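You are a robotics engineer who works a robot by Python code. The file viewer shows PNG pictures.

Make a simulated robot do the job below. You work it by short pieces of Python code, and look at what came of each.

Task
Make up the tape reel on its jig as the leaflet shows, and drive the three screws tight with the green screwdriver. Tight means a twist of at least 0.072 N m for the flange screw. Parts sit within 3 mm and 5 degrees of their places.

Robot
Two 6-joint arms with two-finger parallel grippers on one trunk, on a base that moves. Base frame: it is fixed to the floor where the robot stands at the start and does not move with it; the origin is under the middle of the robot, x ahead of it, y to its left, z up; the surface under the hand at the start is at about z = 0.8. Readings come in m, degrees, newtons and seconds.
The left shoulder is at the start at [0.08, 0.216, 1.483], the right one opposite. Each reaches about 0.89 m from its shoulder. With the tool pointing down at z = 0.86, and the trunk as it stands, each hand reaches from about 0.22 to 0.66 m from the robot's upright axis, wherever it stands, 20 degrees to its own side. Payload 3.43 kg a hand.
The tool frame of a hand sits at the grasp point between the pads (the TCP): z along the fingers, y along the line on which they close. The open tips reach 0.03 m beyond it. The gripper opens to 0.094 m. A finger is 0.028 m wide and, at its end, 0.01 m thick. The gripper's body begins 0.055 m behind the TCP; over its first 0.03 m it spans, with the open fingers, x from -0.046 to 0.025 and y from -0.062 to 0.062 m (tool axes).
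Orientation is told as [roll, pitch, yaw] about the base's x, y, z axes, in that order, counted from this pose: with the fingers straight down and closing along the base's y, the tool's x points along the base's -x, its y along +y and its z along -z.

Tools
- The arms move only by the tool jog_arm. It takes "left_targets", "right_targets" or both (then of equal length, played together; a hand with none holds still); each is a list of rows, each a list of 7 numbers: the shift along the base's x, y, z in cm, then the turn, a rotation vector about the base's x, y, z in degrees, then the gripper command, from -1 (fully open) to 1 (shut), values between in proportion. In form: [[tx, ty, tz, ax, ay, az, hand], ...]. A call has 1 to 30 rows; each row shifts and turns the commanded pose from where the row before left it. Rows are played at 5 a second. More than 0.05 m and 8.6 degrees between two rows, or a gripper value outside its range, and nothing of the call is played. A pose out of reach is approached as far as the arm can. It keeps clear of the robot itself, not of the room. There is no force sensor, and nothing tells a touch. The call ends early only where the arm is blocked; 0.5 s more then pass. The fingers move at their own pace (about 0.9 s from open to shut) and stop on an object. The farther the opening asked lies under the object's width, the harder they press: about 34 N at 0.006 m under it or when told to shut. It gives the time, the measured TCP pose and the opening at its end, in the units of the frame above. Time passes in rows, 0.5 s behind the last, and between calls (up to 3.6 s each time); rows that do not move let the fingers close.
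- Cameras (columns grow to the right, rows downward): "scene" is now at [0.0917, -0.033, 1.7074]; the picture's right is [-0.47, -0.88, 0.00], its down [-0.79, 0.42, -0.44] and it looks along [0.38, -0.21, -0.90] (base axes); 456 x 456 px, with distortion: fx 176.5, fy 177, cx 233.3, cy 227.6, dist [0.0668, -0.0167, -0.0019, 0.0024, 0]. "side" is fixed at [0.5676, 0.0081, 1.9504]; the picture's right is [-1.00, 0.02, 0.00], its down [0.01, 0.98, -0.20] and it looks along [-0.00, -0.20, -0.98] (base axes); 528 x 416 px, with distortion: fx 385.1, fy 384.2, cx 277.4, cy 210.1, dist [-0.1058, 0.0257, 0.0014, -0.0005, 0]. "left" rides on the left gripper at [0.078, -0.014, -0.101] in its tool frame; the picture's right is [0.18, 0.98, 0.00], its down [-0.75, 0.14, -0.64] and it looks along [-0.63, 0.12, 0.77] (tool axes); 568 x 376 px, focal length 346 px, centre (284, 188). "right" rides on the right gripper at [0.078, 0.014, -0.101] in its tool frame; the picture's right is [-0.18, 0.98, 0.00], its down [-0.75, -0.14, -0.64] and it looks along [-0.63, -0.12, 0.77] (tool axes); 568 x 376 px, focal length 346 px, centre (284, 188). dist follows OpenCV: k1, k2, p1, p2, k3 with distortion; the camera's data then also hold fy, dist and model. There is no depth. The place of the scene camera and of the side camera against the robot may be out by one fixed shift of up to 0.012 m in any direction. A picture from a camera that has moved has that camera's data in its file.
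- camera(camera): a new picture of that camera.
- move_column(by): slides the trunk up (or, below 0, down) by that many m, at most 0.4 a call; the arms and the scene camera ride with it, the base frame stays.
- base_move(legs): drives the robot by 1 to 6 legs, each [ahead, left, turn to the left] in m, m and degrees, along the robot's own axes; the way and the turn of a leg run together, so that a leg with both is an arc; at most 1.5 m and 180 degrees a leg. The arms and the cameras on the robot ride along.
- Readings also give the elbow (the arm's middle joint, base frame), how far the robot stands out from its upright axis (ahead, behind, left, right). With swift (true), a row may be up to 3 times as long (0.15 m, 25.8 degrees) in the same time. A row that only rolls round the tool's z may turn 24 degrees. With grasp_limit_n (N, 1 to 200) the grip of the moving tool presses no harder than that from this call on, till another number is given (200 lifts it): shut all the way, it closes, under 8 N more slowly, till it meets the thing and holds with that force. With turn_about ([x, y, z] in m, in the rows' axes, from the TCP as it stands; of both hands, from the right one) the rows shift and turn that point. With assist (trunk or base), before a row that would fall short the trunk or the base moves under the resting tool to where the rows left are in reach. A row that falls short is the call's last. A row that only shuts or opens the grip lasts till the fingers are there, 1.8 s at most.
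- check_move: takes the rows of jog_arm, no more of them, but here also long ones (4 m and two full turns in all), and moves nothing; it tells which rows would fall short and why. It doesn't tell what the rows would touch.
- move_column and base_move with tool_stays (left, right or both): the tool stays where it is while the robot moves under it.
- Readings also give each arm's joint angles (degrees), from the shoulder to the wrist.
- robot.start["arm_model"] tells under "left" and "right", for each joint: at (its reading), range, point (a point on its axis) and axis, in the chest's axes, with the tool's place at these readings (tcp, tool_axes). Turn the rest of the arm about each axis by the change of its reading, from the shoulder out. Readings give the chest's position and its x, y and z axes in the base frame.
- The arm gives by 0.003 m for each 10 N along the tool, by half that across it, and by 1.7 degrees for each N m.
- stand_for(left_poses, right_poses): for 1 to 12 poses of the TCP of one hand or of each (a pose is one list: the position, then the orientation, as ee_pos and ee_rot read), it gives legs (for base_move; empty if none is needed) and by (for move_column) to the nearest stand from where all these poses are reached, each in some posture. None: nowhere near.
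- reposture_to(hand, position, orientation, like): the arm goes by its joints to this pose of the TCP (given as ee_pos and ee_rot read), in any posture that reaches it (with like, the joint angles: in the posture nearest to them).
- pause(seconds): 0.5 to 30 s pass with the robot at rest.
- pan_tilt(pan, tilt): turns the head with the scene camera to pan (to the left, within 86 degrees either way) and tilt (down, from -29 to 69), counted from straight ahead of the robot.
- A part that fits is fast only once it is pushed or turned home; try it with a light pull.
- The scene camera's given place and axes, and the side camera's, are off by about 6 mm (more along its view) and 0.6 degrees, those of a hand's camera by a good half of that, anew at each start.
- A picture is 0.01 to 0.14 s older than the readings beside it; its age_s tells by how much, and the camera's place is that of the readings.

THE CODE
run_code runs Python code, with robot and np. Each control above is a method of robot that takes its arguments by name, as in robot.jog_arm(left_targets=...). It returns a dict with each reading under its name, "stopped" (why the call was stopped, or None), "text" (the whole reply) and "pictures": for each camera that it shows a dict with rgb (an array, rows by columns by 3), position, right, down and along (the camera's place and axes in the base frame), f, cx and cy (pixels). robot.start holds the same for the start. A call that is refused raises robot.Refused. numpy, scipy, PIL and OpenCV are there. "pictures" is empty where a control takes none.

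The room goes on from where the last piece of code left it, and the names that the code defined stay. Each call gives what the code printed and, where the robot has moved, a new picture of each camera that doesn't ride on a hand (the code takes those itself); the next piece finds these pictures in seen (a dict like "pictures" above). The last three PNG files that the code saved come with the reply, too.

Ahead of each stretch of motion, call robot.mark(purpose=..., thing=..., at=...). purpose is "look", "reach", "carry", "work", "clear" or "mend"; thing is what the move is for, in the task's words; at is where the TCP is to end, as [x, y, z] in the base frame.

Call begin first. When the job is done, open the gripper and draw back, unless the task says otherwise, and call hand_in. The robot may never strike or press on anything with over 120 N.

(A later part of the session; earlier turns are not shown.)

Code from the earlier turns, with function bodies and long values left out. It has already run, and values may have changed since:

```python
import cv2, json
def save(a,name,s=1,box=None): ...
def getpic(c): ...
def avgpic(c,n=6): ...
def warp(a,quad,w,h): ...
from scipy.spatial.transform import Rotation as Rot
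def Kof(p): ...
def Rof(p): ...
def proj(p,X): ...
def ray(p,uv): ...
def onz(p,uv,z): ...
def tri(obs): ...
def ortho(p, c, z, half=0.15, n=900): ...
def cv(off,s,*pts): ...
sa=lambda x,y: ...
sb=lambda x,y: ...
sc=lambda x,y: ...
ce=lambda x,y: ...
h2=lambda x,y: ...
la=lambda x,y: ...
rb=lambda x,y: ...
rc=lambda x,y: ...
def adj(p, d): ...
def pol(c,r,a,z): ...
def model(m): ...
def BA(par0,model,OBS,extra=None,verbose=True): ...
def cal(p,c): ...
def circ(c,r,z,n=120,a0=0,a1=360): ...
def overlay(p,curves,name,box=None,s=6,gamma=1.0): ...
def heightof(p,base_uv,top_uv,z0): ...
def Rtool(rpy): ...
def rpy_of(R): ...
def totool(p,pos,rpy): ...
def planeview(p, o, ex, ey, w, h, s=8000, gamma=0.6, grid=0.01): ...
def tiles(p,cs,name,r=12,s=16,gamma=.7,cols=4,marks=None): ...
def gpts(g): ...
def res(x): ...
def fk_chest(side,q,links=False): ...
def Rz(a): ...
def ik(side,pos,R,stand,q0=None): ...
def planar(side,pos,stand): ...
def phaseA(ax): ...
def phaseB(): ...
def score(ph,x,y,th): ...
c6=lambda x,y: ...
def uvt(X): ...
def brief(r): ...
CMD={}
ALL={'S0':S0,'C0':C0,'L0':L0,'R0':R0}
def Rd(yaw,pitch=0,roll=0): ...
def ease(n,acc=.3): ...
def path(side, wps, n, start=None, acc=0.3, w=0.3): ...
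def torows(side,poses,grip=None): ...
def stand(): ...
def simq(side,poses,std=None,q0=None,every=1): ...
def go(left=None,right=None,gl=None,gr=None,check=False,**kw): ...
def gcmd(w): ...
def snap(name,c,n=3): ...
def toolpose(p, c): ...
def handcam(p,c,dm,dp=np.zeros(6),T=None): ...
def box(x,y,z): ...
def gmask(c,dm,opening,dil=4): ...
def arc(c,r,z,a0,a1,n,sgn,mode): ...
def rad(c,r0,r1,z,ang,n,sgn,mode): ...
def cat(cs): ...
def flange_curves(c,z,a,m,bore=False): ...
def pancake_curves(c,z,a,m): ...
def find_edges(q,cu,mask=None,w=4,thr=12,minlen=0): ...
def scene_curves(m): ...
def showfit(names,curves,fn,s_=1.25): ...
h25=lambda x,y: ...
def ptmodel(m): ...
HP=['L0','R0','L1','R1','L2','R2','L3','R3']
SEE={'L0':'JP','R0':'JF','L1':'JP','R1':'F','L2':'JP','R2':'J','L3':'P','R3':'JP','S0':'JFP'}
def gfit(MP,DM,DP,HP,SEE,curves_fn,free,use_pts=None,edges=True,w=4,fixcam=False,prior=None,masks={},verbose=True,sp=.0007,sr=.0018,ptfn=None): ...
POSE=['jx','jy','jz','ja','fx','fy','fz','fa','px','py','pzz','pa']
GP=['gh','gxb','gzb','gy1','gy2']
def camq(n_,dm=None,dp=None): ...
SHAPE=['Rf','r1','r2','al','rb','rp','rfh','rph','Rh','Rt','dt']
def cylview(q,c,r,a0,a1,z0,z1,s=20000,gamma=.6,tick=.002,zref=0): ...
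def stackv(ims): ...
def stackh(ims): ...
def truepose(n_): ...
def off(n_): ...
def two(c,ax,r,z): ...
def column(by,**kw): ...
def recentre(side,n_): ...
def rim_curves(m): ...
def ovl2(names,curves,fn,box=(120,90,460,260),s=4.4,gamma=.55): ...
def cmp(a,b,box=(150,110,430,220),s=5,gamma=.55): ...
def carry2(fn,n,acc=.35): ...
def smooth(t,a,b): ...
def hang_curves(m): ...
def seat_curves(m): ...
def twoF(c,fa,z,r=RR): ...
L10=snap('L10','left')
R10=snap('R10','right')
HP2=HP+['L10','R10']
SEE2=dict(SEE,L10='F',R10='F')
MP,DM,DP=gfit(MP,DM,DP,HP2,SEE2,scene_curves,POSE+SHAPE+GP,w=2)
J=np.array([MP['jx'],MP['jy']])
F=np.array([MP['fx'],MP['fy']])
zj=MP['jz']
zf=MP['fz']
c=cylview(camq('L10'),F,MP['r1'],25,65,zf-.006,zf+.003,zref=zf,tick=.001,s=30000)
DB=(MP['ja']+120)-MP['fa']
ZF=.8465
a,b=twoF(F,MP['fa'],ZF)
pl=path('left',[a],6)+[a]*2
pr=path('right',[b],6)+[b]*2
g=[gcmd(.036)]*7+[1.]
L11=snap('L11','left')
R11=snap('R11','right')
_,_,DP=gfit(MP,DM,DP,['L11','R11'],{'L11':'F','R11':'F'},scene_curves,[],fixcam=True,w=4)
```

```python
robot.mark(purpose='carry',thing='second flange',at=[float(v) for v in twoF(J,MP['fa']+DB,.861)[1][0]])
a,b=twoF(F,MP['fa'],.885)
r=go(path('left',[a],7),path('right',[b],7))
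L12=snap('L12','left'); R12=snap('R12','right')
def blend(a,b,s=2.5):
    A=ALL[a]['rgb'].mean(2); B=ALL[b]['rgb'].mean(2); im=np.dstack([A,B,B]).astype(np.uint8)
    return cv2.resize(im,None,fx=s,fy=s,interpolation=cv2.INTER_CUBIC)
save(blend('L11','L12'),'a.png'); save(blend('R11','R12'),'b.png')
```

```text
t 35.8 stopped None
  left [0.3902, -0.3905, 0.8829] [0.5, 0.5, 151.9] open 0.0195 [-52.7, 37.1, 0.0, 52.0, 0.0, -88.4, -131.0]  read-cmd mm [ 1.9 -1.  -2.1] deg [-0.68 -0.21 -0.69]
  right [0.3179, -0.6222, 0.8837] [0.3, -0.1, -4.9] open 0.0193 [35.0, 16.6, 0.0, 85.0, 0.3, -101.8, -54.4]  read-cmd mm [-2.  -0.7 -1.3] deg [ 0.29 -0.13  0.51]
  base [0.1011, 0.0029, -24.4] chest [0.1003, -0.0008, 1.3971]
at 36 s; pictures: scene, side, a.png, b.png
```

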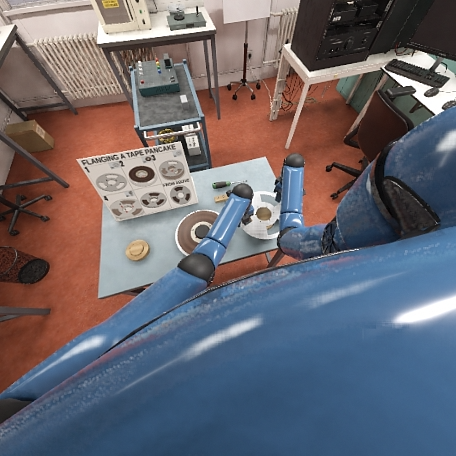

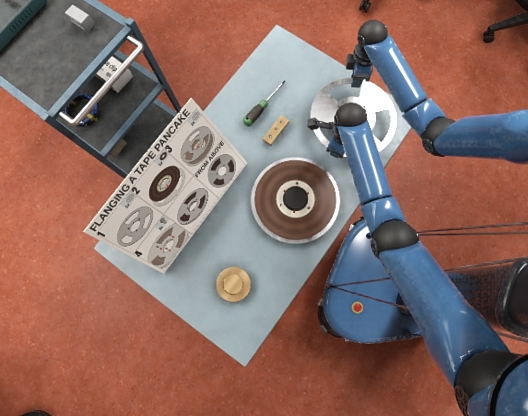

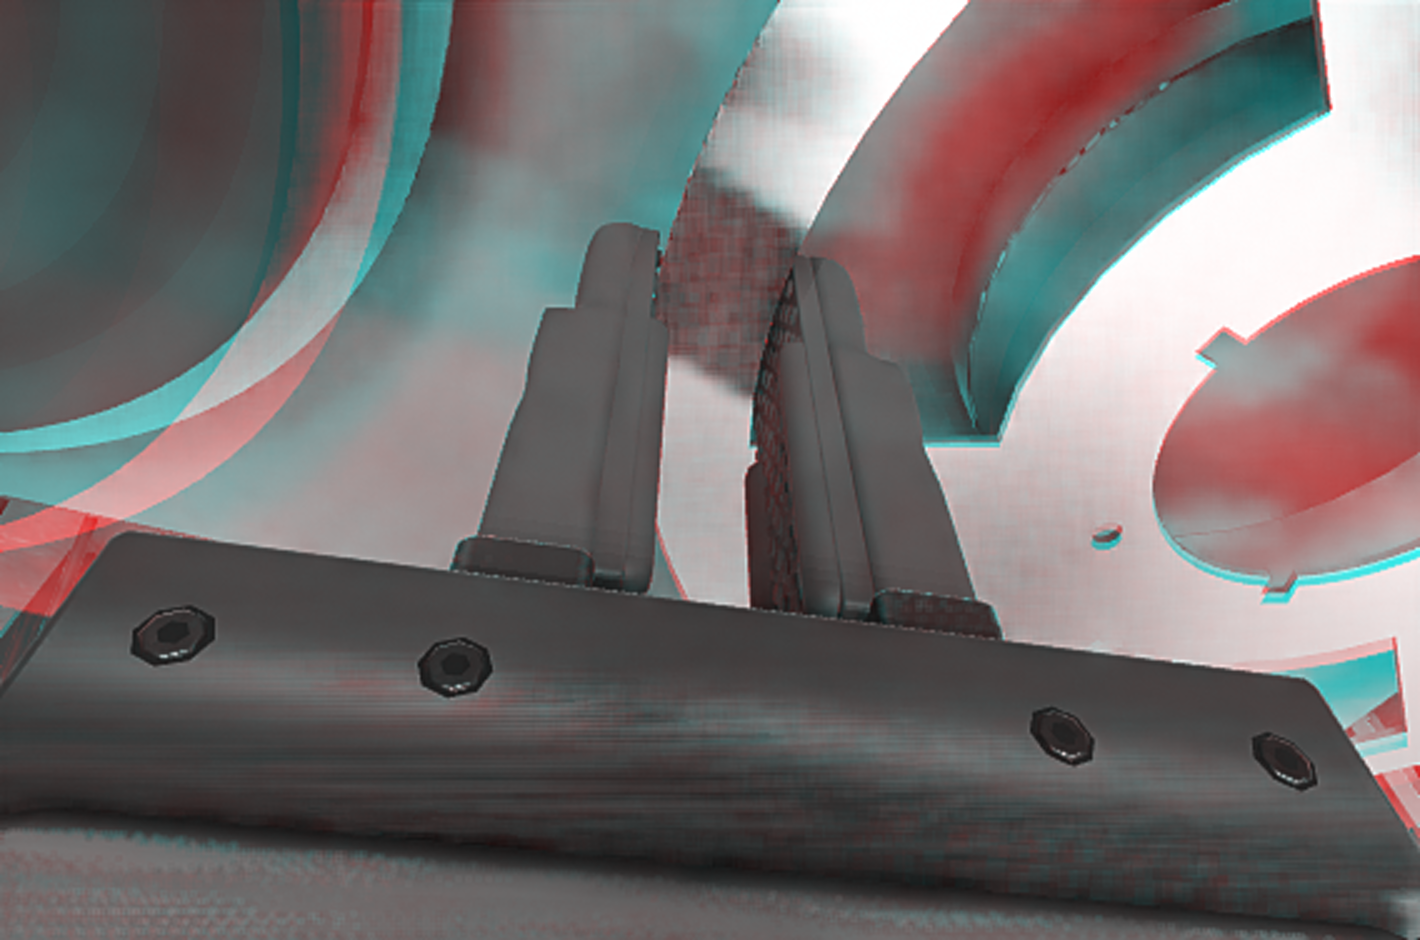

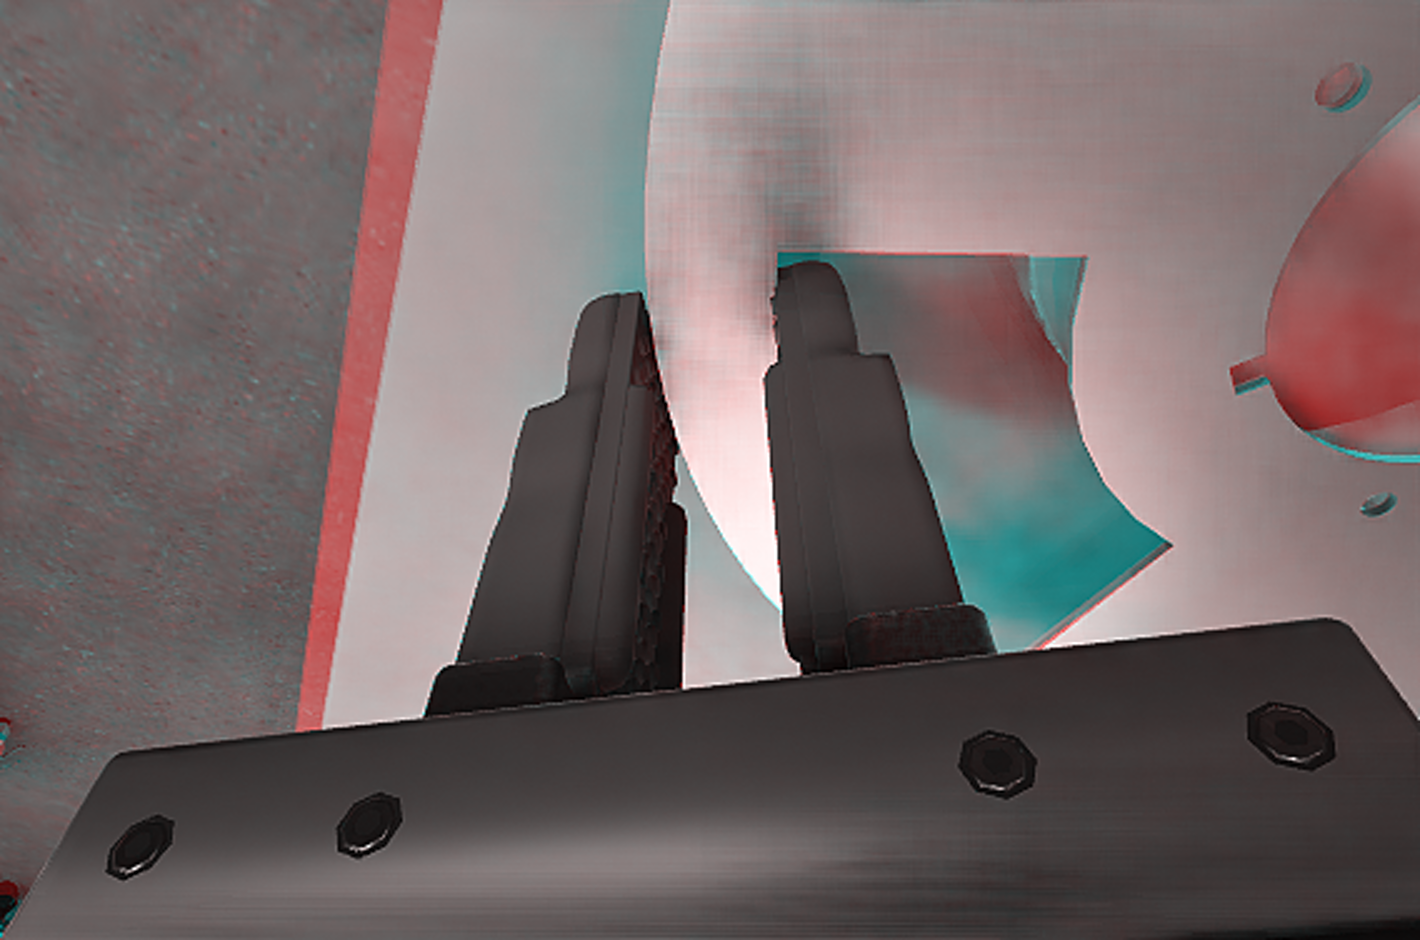

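```python
L13=snap('L13','left'); R13=snap('R13','right')
def tiltcu(cu,c,z,tx,ty):
    Rm_=Rot.from_rotvec(np.radians([tx,ty,0])).as_matrix(); o=np.array([c[0],c[1],z])
    return [(cu[0]-o)@Rm_.T+o,cu[1]@Rm_.T,cu[2]@Rm_.T,cu[3]]
def fl_curves(m):
    c=(m['fx'],m['fy']); o=seat_curves({**m,'px':m['sx'],'py':m['sy'],'pzz':m['sz']})
    o['F']=tiltcu(flange_curves(c,m['fz'],m['fa'],m,True),c,m['fz'],m['tx'],m['ty']); return o
MF=dict(MP,tx=0.,ty=0.,sx=J[0]+.0001,sy=J[1]+.0004,sz=zj+.0112,tt=.0062); MF['fz']+=.038
for nl,nr in(('L12','R12'),('L13','R13')):
    for w in(5,3,2): MF,_,DP=gfit(MF,DM,DP,[nl,nr],{nl:'F',nr:'F'},fl_curves,['fx','fy','fz','fa','tx','ty'],fixcam=True,w=w,verbose=w==2,sr=.002)
print(robot.camera(camera='left')['pictures']['left'].keys())
```

```text
L12F:31/0.11  R12F:39/0.21  
fx=0.3318(0.0005), fy=-0.4996(0.0005), fz=0.8586(0.0005), fa=43.3887(0.1268), tx=-0.6332(0.1510), ty=-1.1799(0.1565)
L12 [-0.32  0.11  0.02] [-0.   -0.02 -0.03]
R12 [ 0.32 -0.11 -0.02] [-0.    0.02 -0.01]
L13F:31/0.13  R13F:39/0.20  
fx=0.3318(0.0005), fy=-0.4996(0.0005), fz=0.8586(0.0005), fa=43.3878(0.1269), tx=-0.6365(0.1512), ty=-1.1855(0.1566)
L13 [-0.32  0.11  0.02] [ 0.   -0.02 -0.03]
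R13 [ 0.32 -0.11 -0.02] [-0.    0.02 -0.01]
dict_keys(['position', 'right', 'down', 'along', 'f', 'cx', 'cy', 'age_s', 'rgb'])
at 36 s; pictures: none, as the robot has not moved
```

```python
def tilted(ps,c,z,rv):
    Rm_=Rot.from_rotvec(np.radians(rv)).as_matrix(); o=np.array([c[0],c[1],z])
    return [((p-o)@Rm_.T+o,Rm_@R) for p,R in ps]
TV=np.array([.636,1.185,0.])
def fcarry(t):
    c=F+(J-F)*t; z=.885-.007*smooth(t,.88,1)
    return tilted(twoF(c,MP['fa']+(DB+.2)*t,z),c,z-.027,Rz(DB*t)@TV*smooth(t,0,.6))
pl,pr=carry2(fcarry,24)
r=go(pl,pr,grasp_limit_n=18)
L14=snap('L14','left'); R14=snap('R14','right'); S14=snap('S14','side',6)
save(L14['rgb'],'a.png',2.5); save(R14['rgb'],'b.png',2.5); save(S14['rgb'],'c.png',10,(235,135,355,255))
```

```text
t 41.1 stopped None
  left [0.4912, -0.1284, 0.8778] [-0.3, -1.2, -168.0] open 0.0194 [-27.2, 3.2, 0.0, 101.6, 1.0, -105.6, -116.3]  read-cmd mm [ 2.2  1.3 -0.2] deg [ 0.3  -0.08 -0.72]
  right [0.5845, -0.3527, 0.8771] [0.4, 1.2, 35.1] open 0.0193 [-10.8, 27.2, 0.0, 67.6, -0.7, -95.9, -48.7]  read-cmd mm [-1.7 -1.5  0.2] deg [-0.08 -0.1   0.39]
  base [0.1011, 0.0029, -24.4] chest [0.1008, 0.0002, 1.3987]
at 41 s; pictures: scene, side, a.png, b.png, c.png
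```

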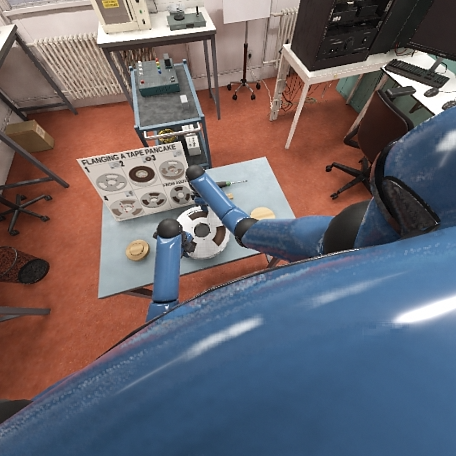

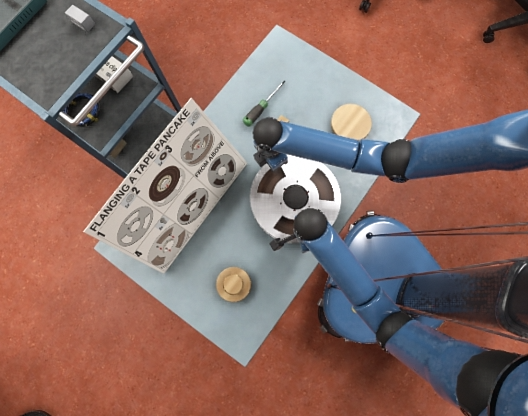

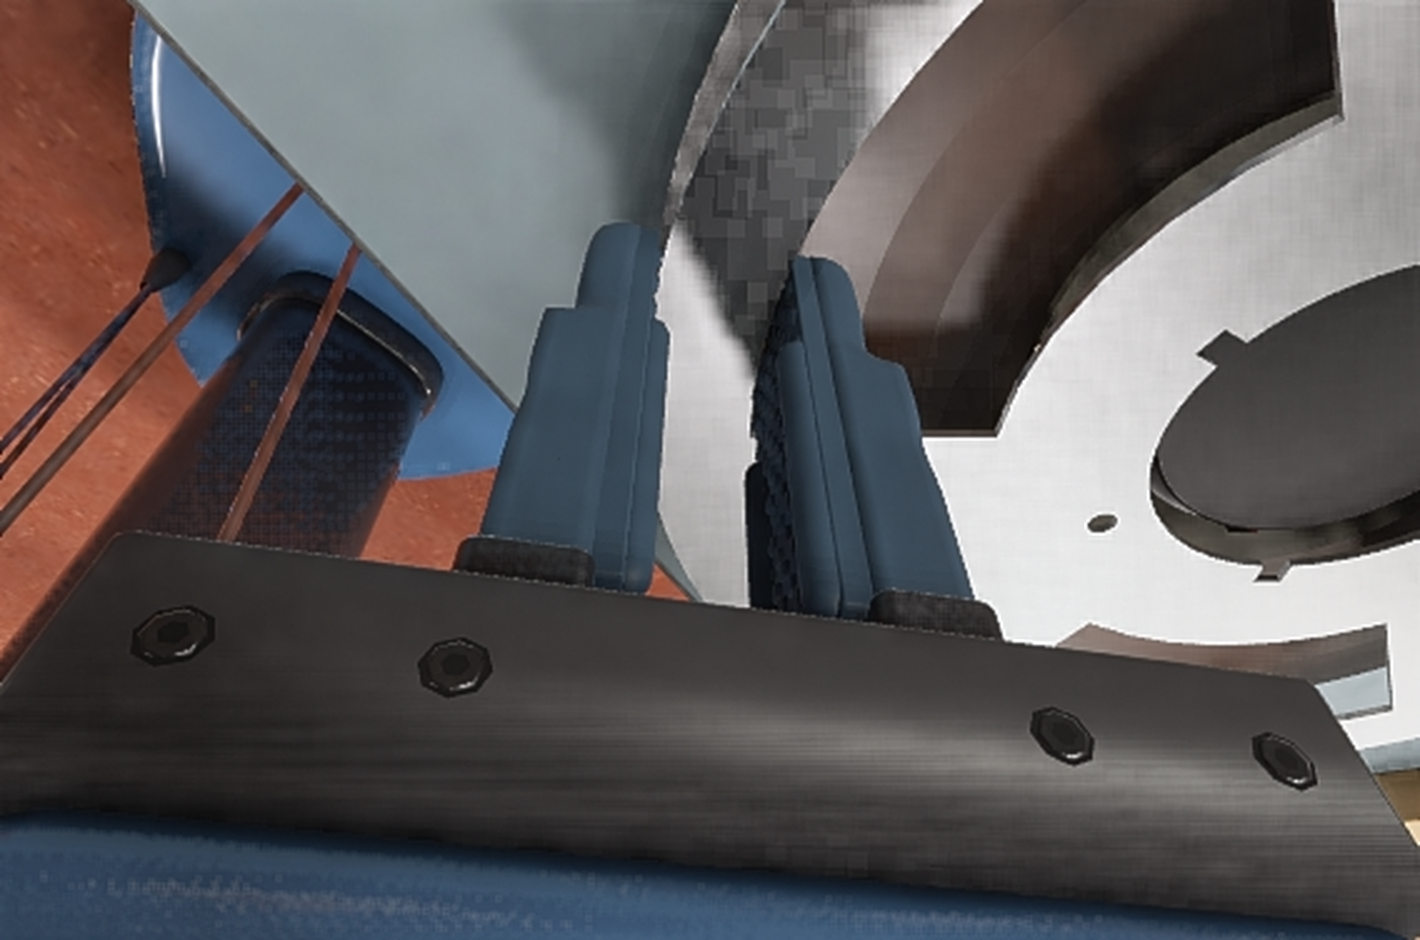

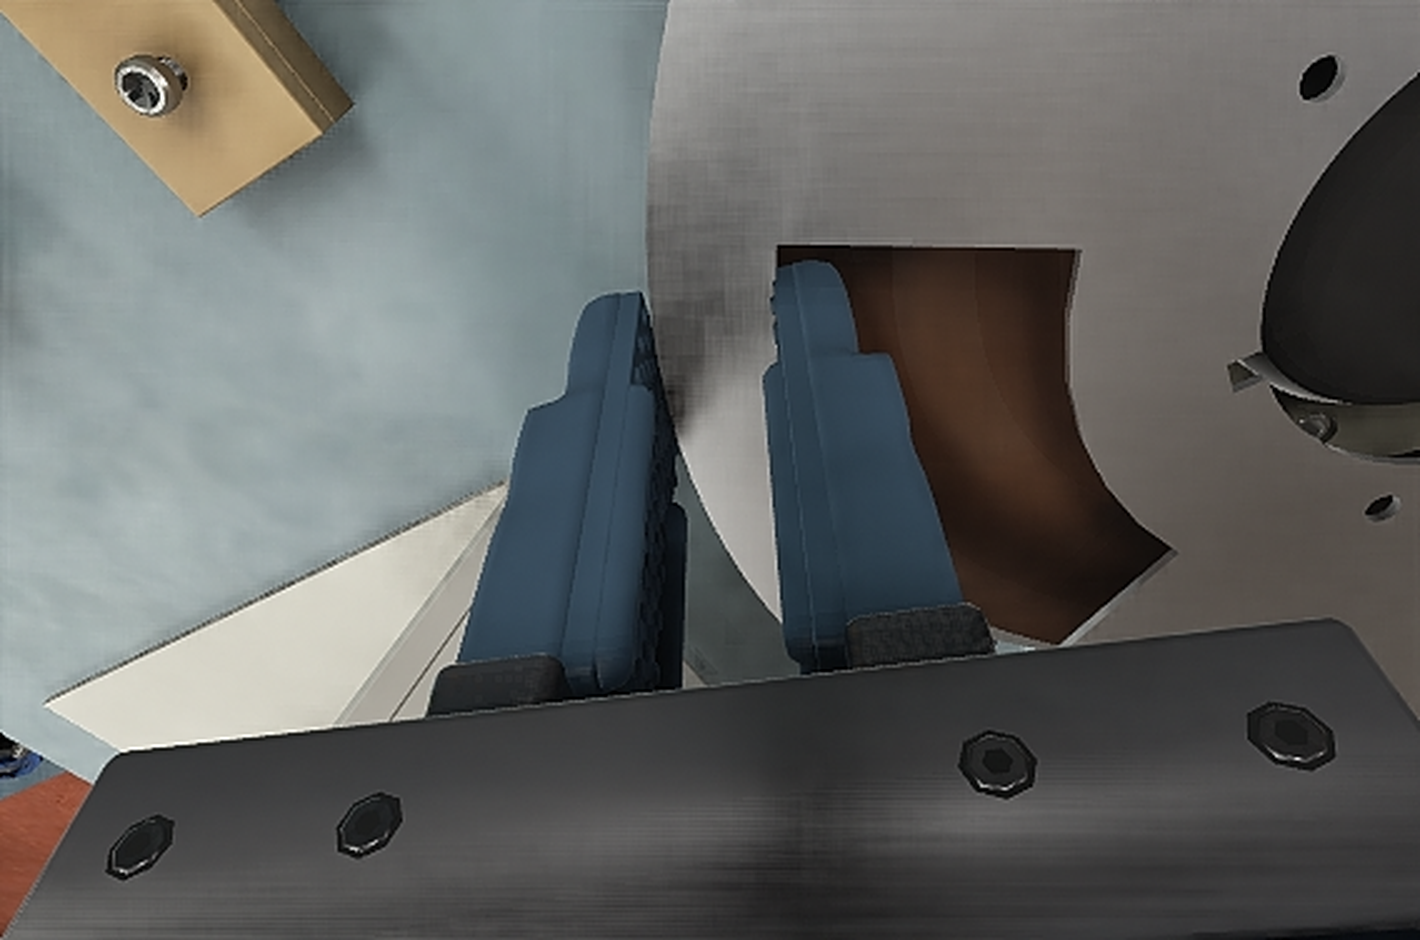

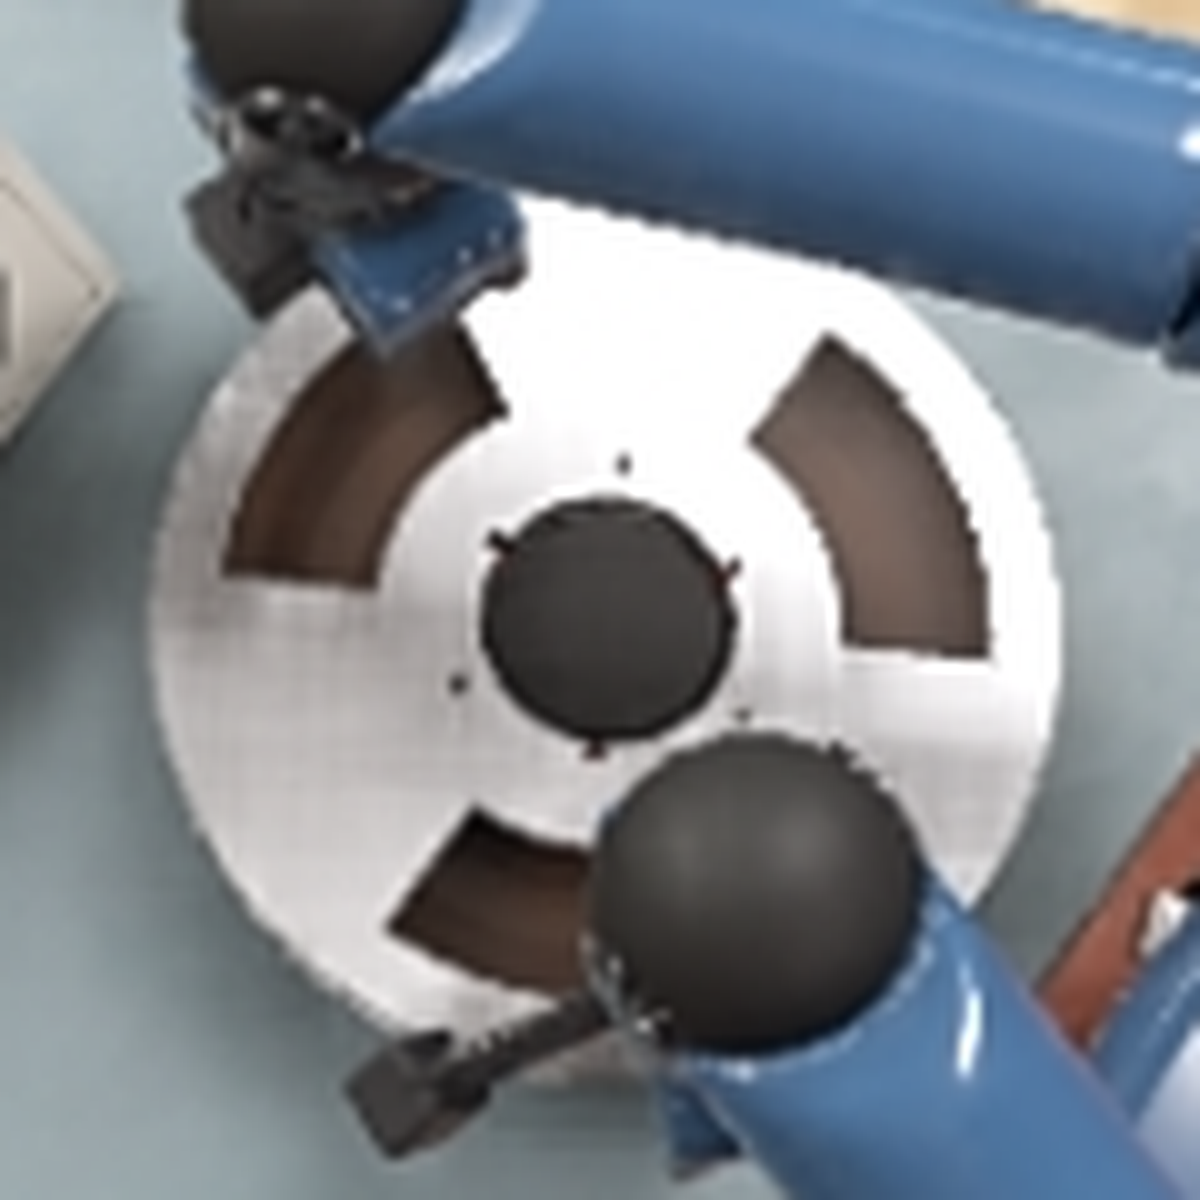

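```python
MF.update(fx=J[0],fy=J[1],fz=.851,fa=MP['fa']+DB,tx=0.,ty=-1.5)
FP={'a':{'L14':h25(1341,120)},'b':{'L14':h25(999,437)},'h1':{'L14':h25(1102,523)},'c':{'R14':h25(777,245)},'d':{'R14':h25(1081,250)},'e':{'R14':h25(1178,552)},'h2':{'R14':h25(1322,77)},'h3':{'R14':h25(1382,507)}}
def fpt(m):
    c=(m['fx'],m['fy']); z=m['fz']; a=m['fa']; al=m['al']
    o=dict(a=pol(c,m['r1'],a-al,z),b=pol(c,m['r1'],a+al,z),h1=pol(c,m['rp'],a+60,z),c=pol(c,m['r2'],a-120-al,z),d=pol(c,m['r1'],a-120-al,z),e=pol(c,m['r1'],a-120+al,z),h2=pol(c,m['rp'],a-180,z),h3=pol(c,m['rp'],a-60,z))
    Rm_=Rot.from_rotvec(np.radians([m['tx'],m['ty'],0])).as_matrix(); oo=np.array([c[0],c[1],z])
    return {k:Rm_@(v-oo)+oo for k,v in o.items()}
FV=['fx','fy','fz','fa','tx','ty']
MF,_,DP=gfit(MF,DM,DP,['L14','R14'],{},fl_curves,FV,use_pts=FP,ptfn=fpt,edges=False,fixcam=True,sr=.002)
mk=np.zeros((416,528),np.uint8); cv2.fillPoly(mk,[np.int32([[245,130],[360,130],[360,178],[290,165],[275,175],[250,170]]),np.int32([[292,205],[320,204],[360,240],[360,260],[265,260],[265,235],[292,228]])],1)
for w in(3,2): MF,_,DP=gfit(MF,DM,DP,['L14','R14'],{'L14':'F','R14':'F','S14':'F'},fl_curves,FV,fixcam=True,w=w,verbose=w==2,sr=.002,masks={'S14':mk})
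print('offset',(np.array([MF['fx'],MF['fy']])-J)*1000,'angle',MF['fa']-MP['ja']-120)
for n_ in('L14','R14'):
    t,R=truepose(n_); print(n_,*off(n_),'tips z',np.array([(t+R@[x,y,.03])[2] for x in(-.014,.014) for y in(-.015,.015)]))
cu=fl_curves(MF); ovl2(['L14','R14'],[cu['F'][0],circ(J,.034,zj+.0218),circ(J,MP['Rf'],zj,300),circ(J,.0572,zj+.0112)],'a.png',box=(250,0,568,270),s=3.5)
save(R14['rgb'],'b.png',20,(35,10,90,60))
```

```text
fx=0.5156(0.0005), fy=-0.2500(0.0005), fz=0.8512(0.0006), fa=83.5232(0.1274), tx=1.2682(0.2851), ty=-3.3712(0.2773)
L14 [-0.4  -0.32 -0.06] [-0.   -0.01 -0.02]
R14 [0.4  0.32 0.06] [ 0.01  0.01 -0.04]
L14F:35/0.09  R14F:49/0.24  S14F:146/0.15  
fx=0.5152(0.0002), fy=-0.2500(0.0002), fz=0.8516(0.0005), fa=83.4228(0.0904), tx=1.3825(0.1176), ty=-3.5740(0.1463)
L14 [-0.65 -0.46 -0.05] [ 0.04 -0.02 -0.07]
R14 [-0.05  0.17  0.45] [-0.03  0.05 -0.03]
offset [-0.2382  0.052 ] angle -0.08916808467846238
L14 [ 0.9998  0.1957 -0.2532] [ 0.3426 -0.0398 -0.7913] tips z [0.8482 0.848  0.8476 0.8474]
R14 [-1.889  -1.3095  0.4854] [-0.1055 -0.0547  0.294 ] tips z [0.8469 0.8472 0.8476 0.8478]
at 41 s; pictures: a.png, b.png
```

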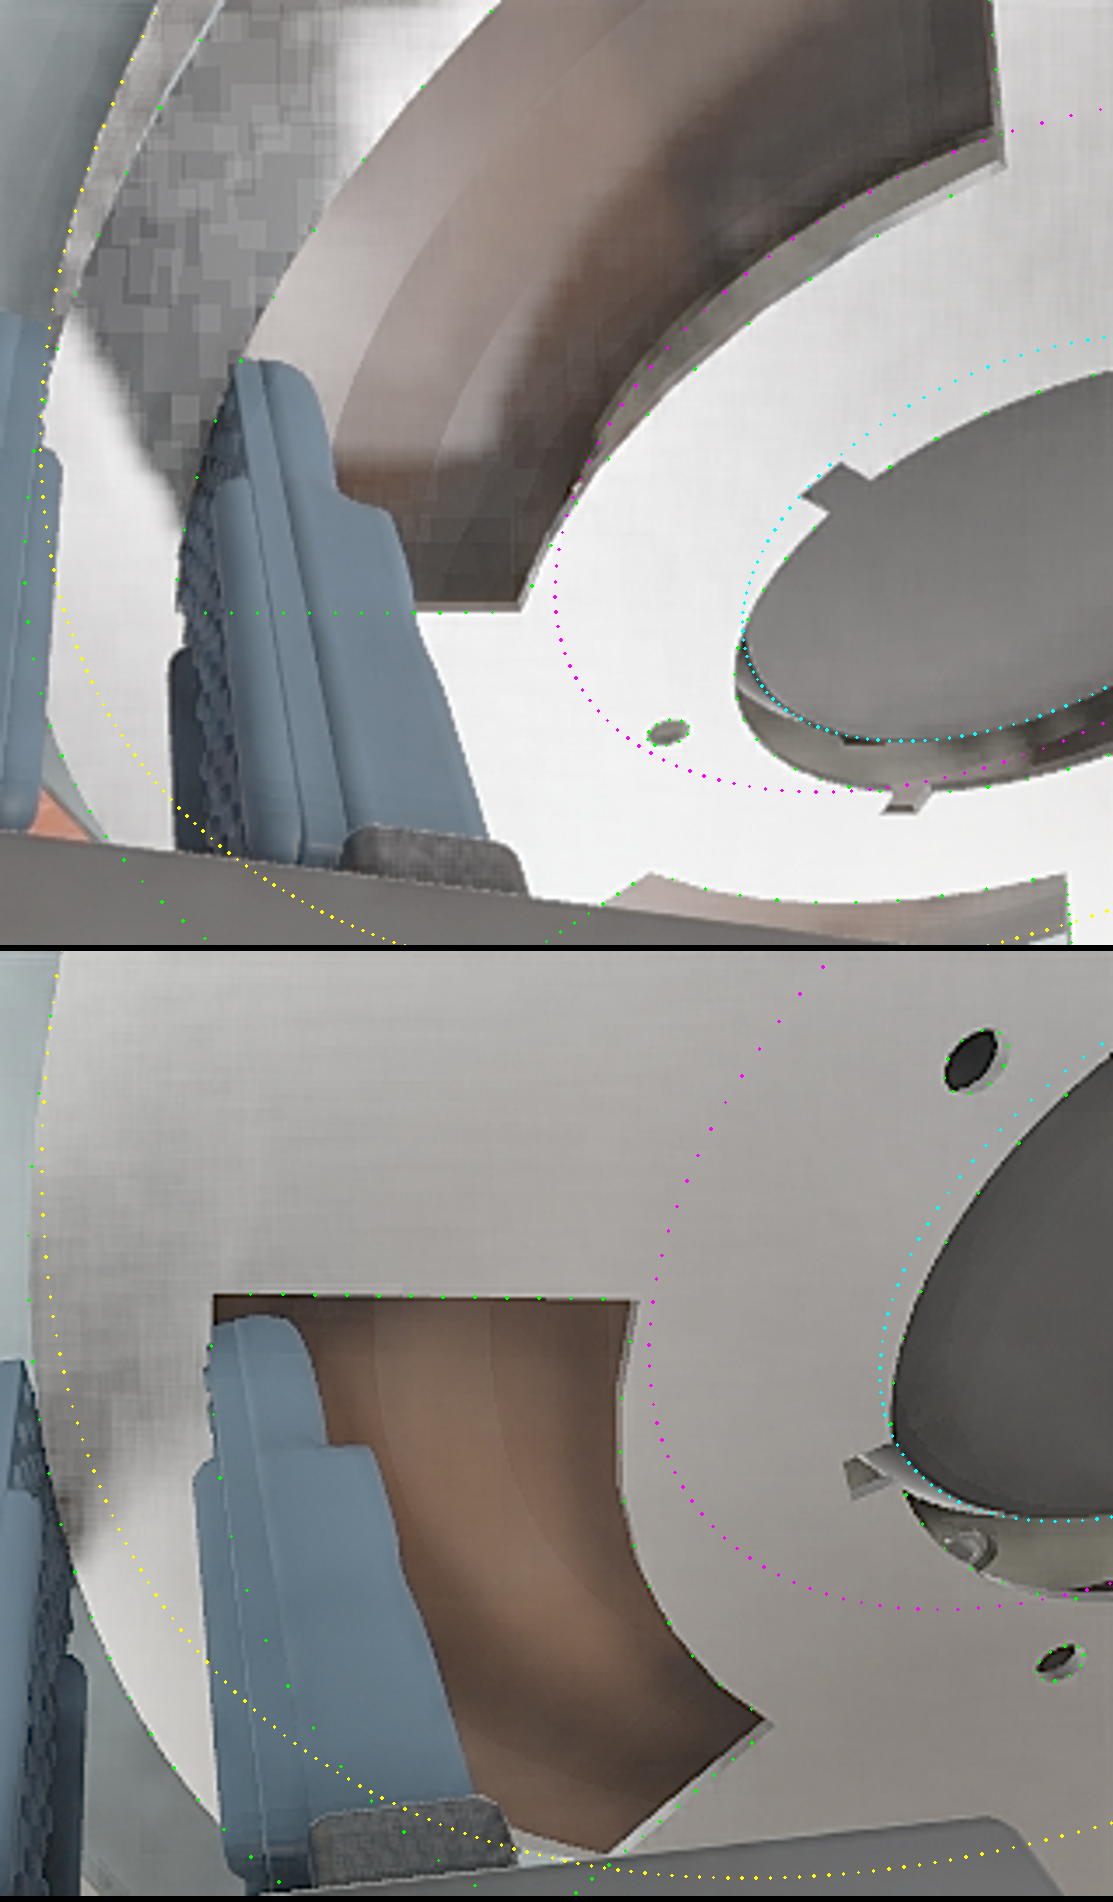

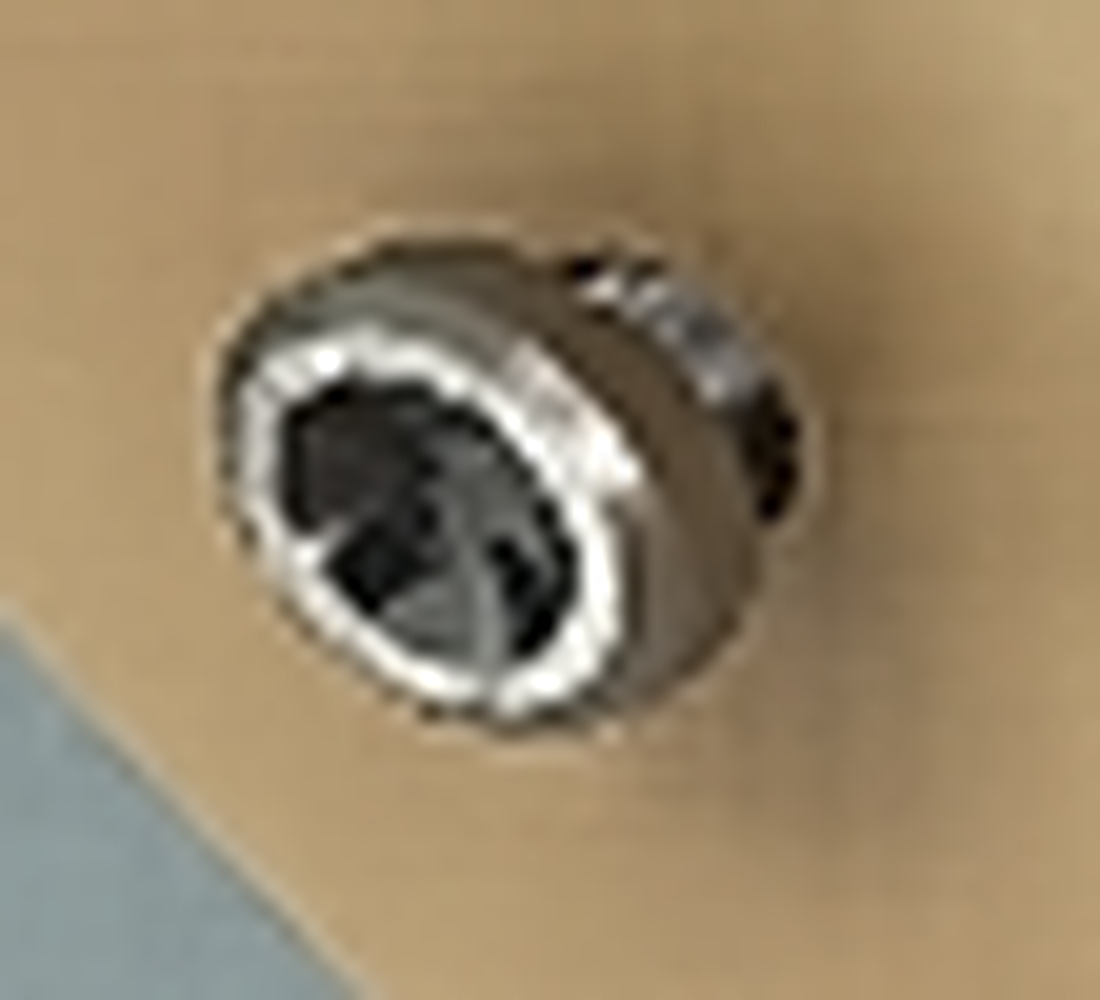

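```python
c0=[CMD['left'],CMD['right']]; tv=-np.array([MF['tx'],MF['ty'],0]); tv=tv/np.linalg.norm(tv)*3.2
def fdown(t):
    k=smooth(t,0,.45); ps=tilted(c0,J,.851,tv*k+np.array([0,0,.09])*k)
    return [(p+[.0002*k,0,-.0153*t],R) for p,R in ps]
pl,pr=carry2(fdown,10)
r=go(pl,pr)
L15=snap('L15','left'); R15=snap('R15','right'); S15=snap('S15','side',6)
save(L15['rgb'],'a.png',2.5); save(R15['rgb'],'b.png',2.5)
MF.update(fz=MF['fz']-.0153,tx=.6,ty=-1.5)
for w in(6,4,2): MF,_,DP=gfit(MF,DM,DP,['L15','R15'],{'L15':'F','R15':'F','S15':'F'},fl_curves,FV,fixcam=True,w=w,verbose=w==2,sr=.002,masks={'S15':mk})
print('offset',(np.array([MF['fx'],MF['fy']])-J)*1000,'angle',MF['fa']-MP['ja']-120)
for n_ in('L15','R15'):
    t,R=truepose(n_); print(n_,*off(n_),'tips z',np.array([(t+R@[x,y,.03])[2] for x in(-.014,.014) for y in(-.015,.015)]))
```

```text
t 43.4 stopped None
  left [0.4915, -0.1286, 0.8608] [0.6, -4.3, -168.1] open 0.0193 [-25.4, 3.3, 0.0, 98.2, 4.2, -103.1, -117.4]  read-cmd mm [ 1.1  0.6 -0.9] deg [-0.11 -0.24 -0.87]
  right [0.5872, -0.3512, 0.8598] [0.7, 4.4, 34.9] open 0.0196 [-11.7, 29.6, 0.0, 60.4, -2.8, -93.7, -47.6]  read-cmd mm [-0.7 -0.6 -0.1] deg [-0.51 -0.29  0.1 ]
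  base [0.1011, 0.0029, -24.4] chest [0.1007, 0.0002, 1.3987]
L15F:40/0.15  R15F:52/0.18  S15F:153/0.16  
fx=0.5151(0.0002), fy=-0.2503(0.0002), fz=0.8350(0.0005), fa=83.6644(0.0883), tx=0.7939(0.1152), ty=-1.8718(0.1371)
L15 [-0.44 -0.07  0.02] [ 0.03 -0.03 -0.06]
R15 [-0.52 -0.6   0.42] [-0.03  0.06  0.01]
offset [-0.3027 -0.3029] angle 0.15238390765036058
L15 [ 0.3459 -0.1061 -0.7893] [-0.0641 -0.2498 -0.9142] tips z [0.8319 0.8321 0.8298 0.8301]
R15 [-1.8754 -1.265   0.0179] [-0.5242 -0.1259  0.0713] tips z [0.8287 0.8291 0.8309 0.8313]
at 43 s; pictures: scene, side, a.png, b.png
```

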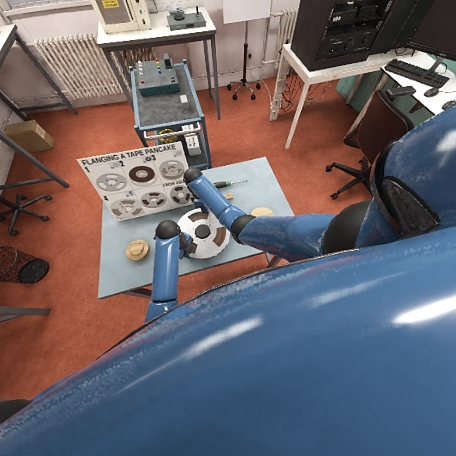

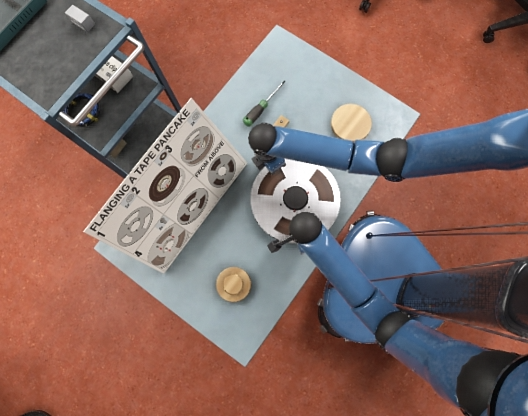

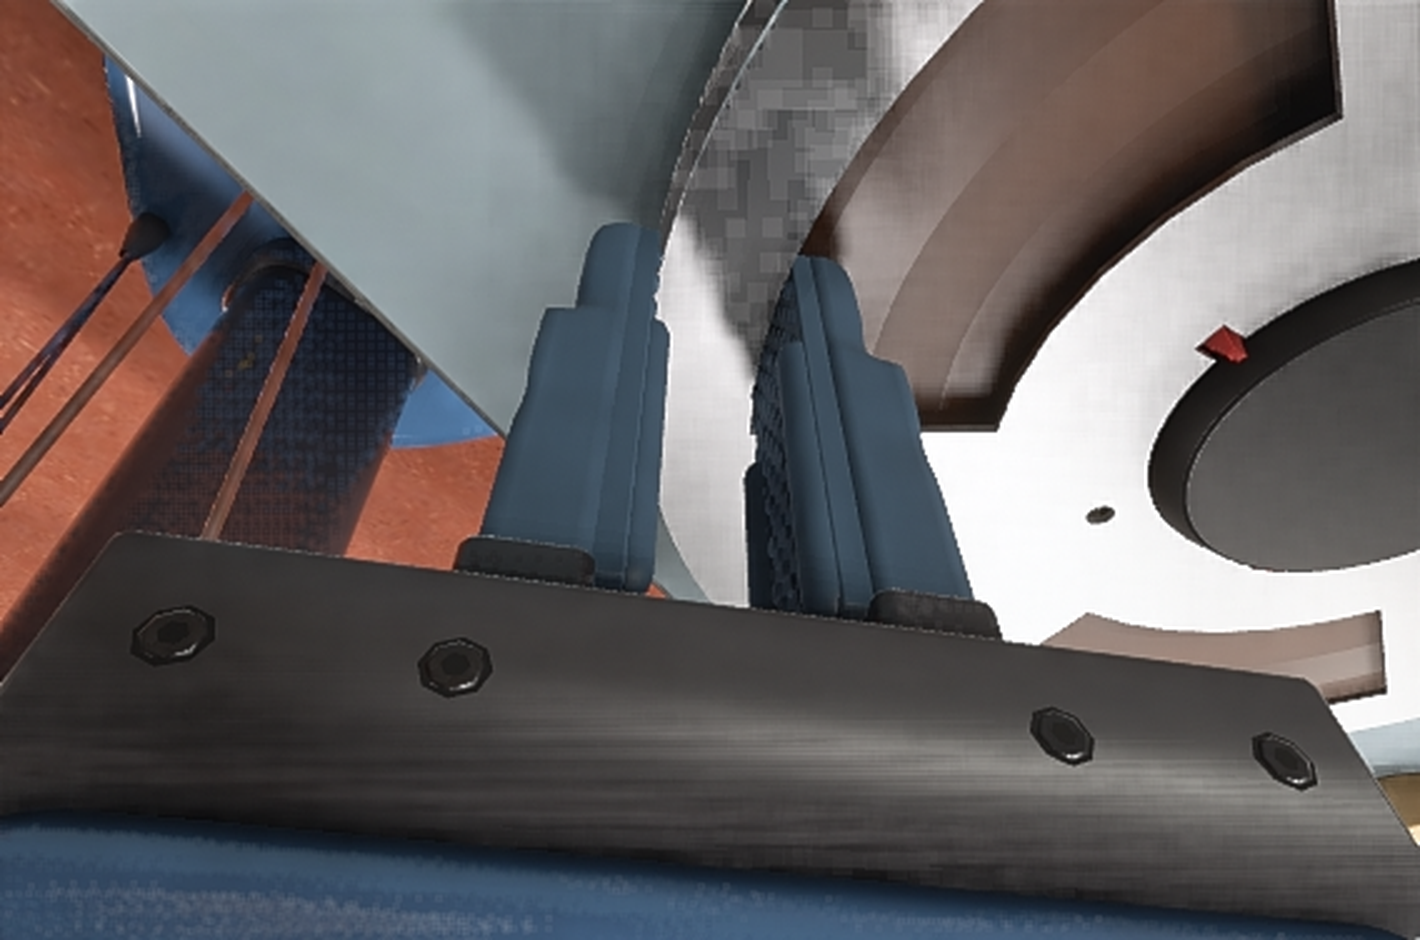

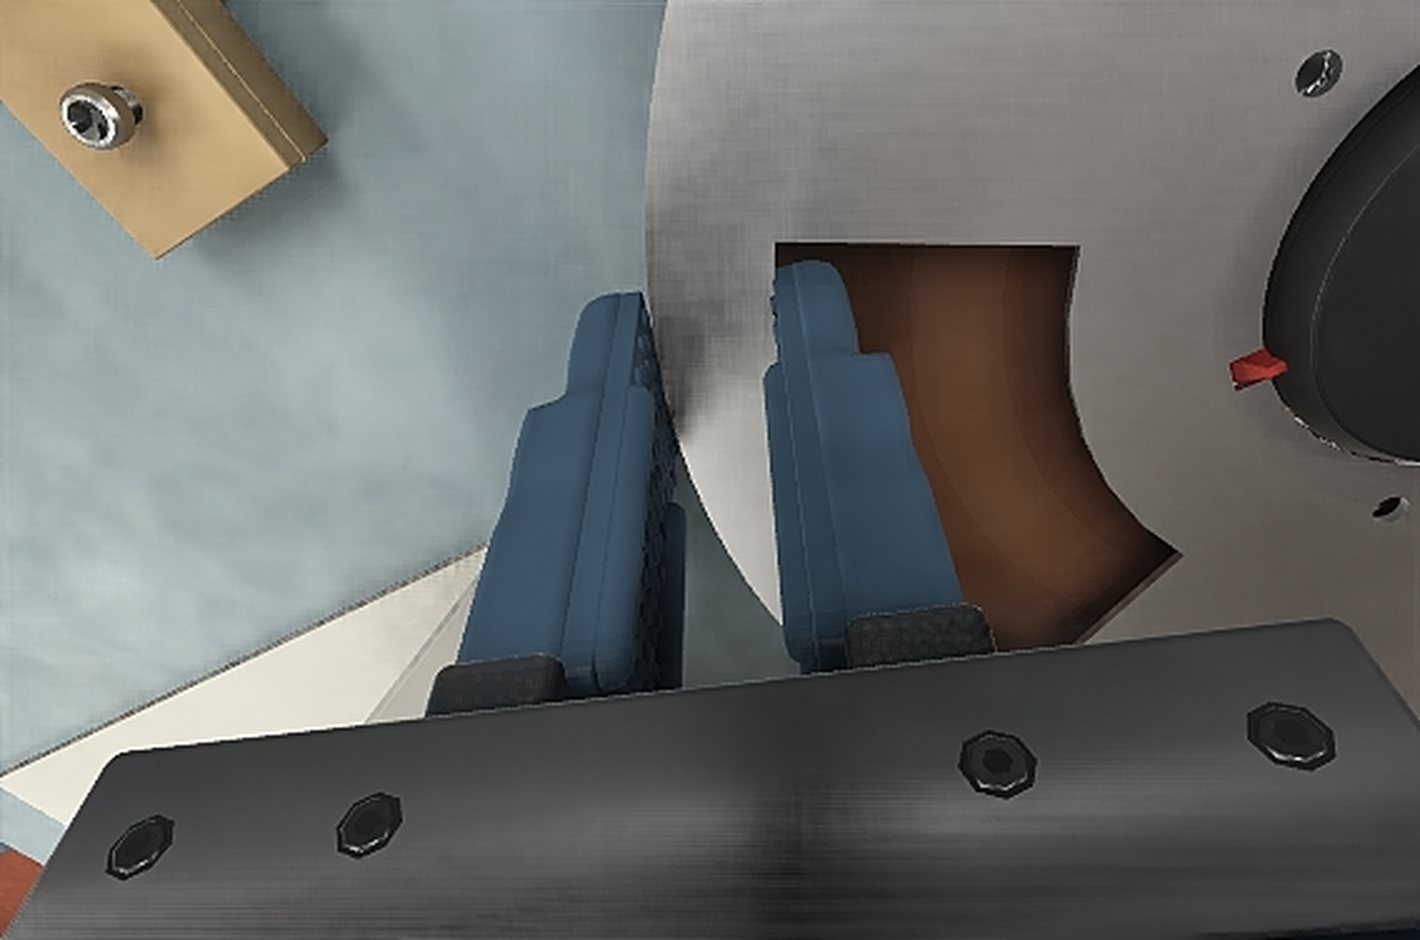

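```python
X,e=tri([(camq('R14'),np.array([35+428/20,10+520/20])),(camq('R9'),np.array([462/14,165+738/14])),(camq('R2'),np.array([20+934/9,20+1113/9])),(camq('L1'),np.array([940/14,35+770/14]))]); print(X,e)
cs={'c1':[('R14',h25(200,216)),('R15',h25(158,259)),('R9',np.array([655/14,165+930/14])),('L1',np.array([1278/14,35+995/14]))],
    'c2':[('R14',h25(323,135)),('R15',h25(291,171)),('R9',np.array([1048/14,165+768/14])),('L1',np.array([1302/14,35+625/14]))],
    'c2b':[('R14',h25(354,104)),('R15',h25(328,141)),('R9',np.array([1195/14,165+552/14])),('L1',np.array([1398/14,35+537/14]))]}
for k,o in cs.items(): print(k,*tri([(camq(n_),uv) for n_,uv in o]))
def sideview(q,c,z0,z1,w=.008,s=50000,gamma=.7,zref=0):
    v=np.array([c[0],c[1],0])-q['position']; v[2]=0; v/=np.linalg.norm(v); e=np.array([v[1],-v[0],0])
    return planeview(q,[c[0],c[1],(z0+z1)/2],e,[0,0,-1],w,(z1-z0)/2,s,gamma,.001)
ims=[]
for n_ in('R14','R15','R9'):
    q=camq(n_); c=X
    if n_=='R15': c=onz(q,h25(87,119),X[2])[0]
    ims.append(sideview(q,c,X[2]-.015,X[2]+.007,w=.006,s=45000)); v=q['position']-c; print(n_,'elev',np.degrees(np.arctan2(v[2],np.hypot(*v[:2]))))
save(stackh(ims),'a.png')
save(stackh([planeview(camq(n_),onz(camq(n_),uv,X[2])[0],[0,-1,0],[-1,0,0],.006,.006,55000,.55,0) for n_,uv in(('R14',np.array([35+428/20,10+520/20])),('R15',h25(87,119)))]),'b.png')
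```

```text
[ 0.5886 -0.4533  0.8271] [array([-0.4, -0.4]), array([-0.1,  0. ]), array([0. , 0.1]), array([ 0.2, -0. ])]
c1 [ 0.6131 -0.4465  0.8178] [array([-0.5,  0.4]), array([ 0.2, -0. ]), array([-0.2,  0. ]), array([ 0.1, -0.3])]
c2 [ 0.588  -0.4279  0.8179] [array([-0.3, -0.2]), array([ 0.2, -0.4]), array([0.3, 0.1]), array([0. , 0.3])]
c2b [ 0.588  -0.4282  0.8   ] [array([-0.2,  0.3]), array([ 0.7, -0.1]), array([-0.5,  0. ]), array([ 0.1, -0.2])]
R14 elev 56.044489830881076
R15 elev 54.003448659192316
R9 elev 35.142882832024455
at 43 s; pictures: a.png, b.png
```

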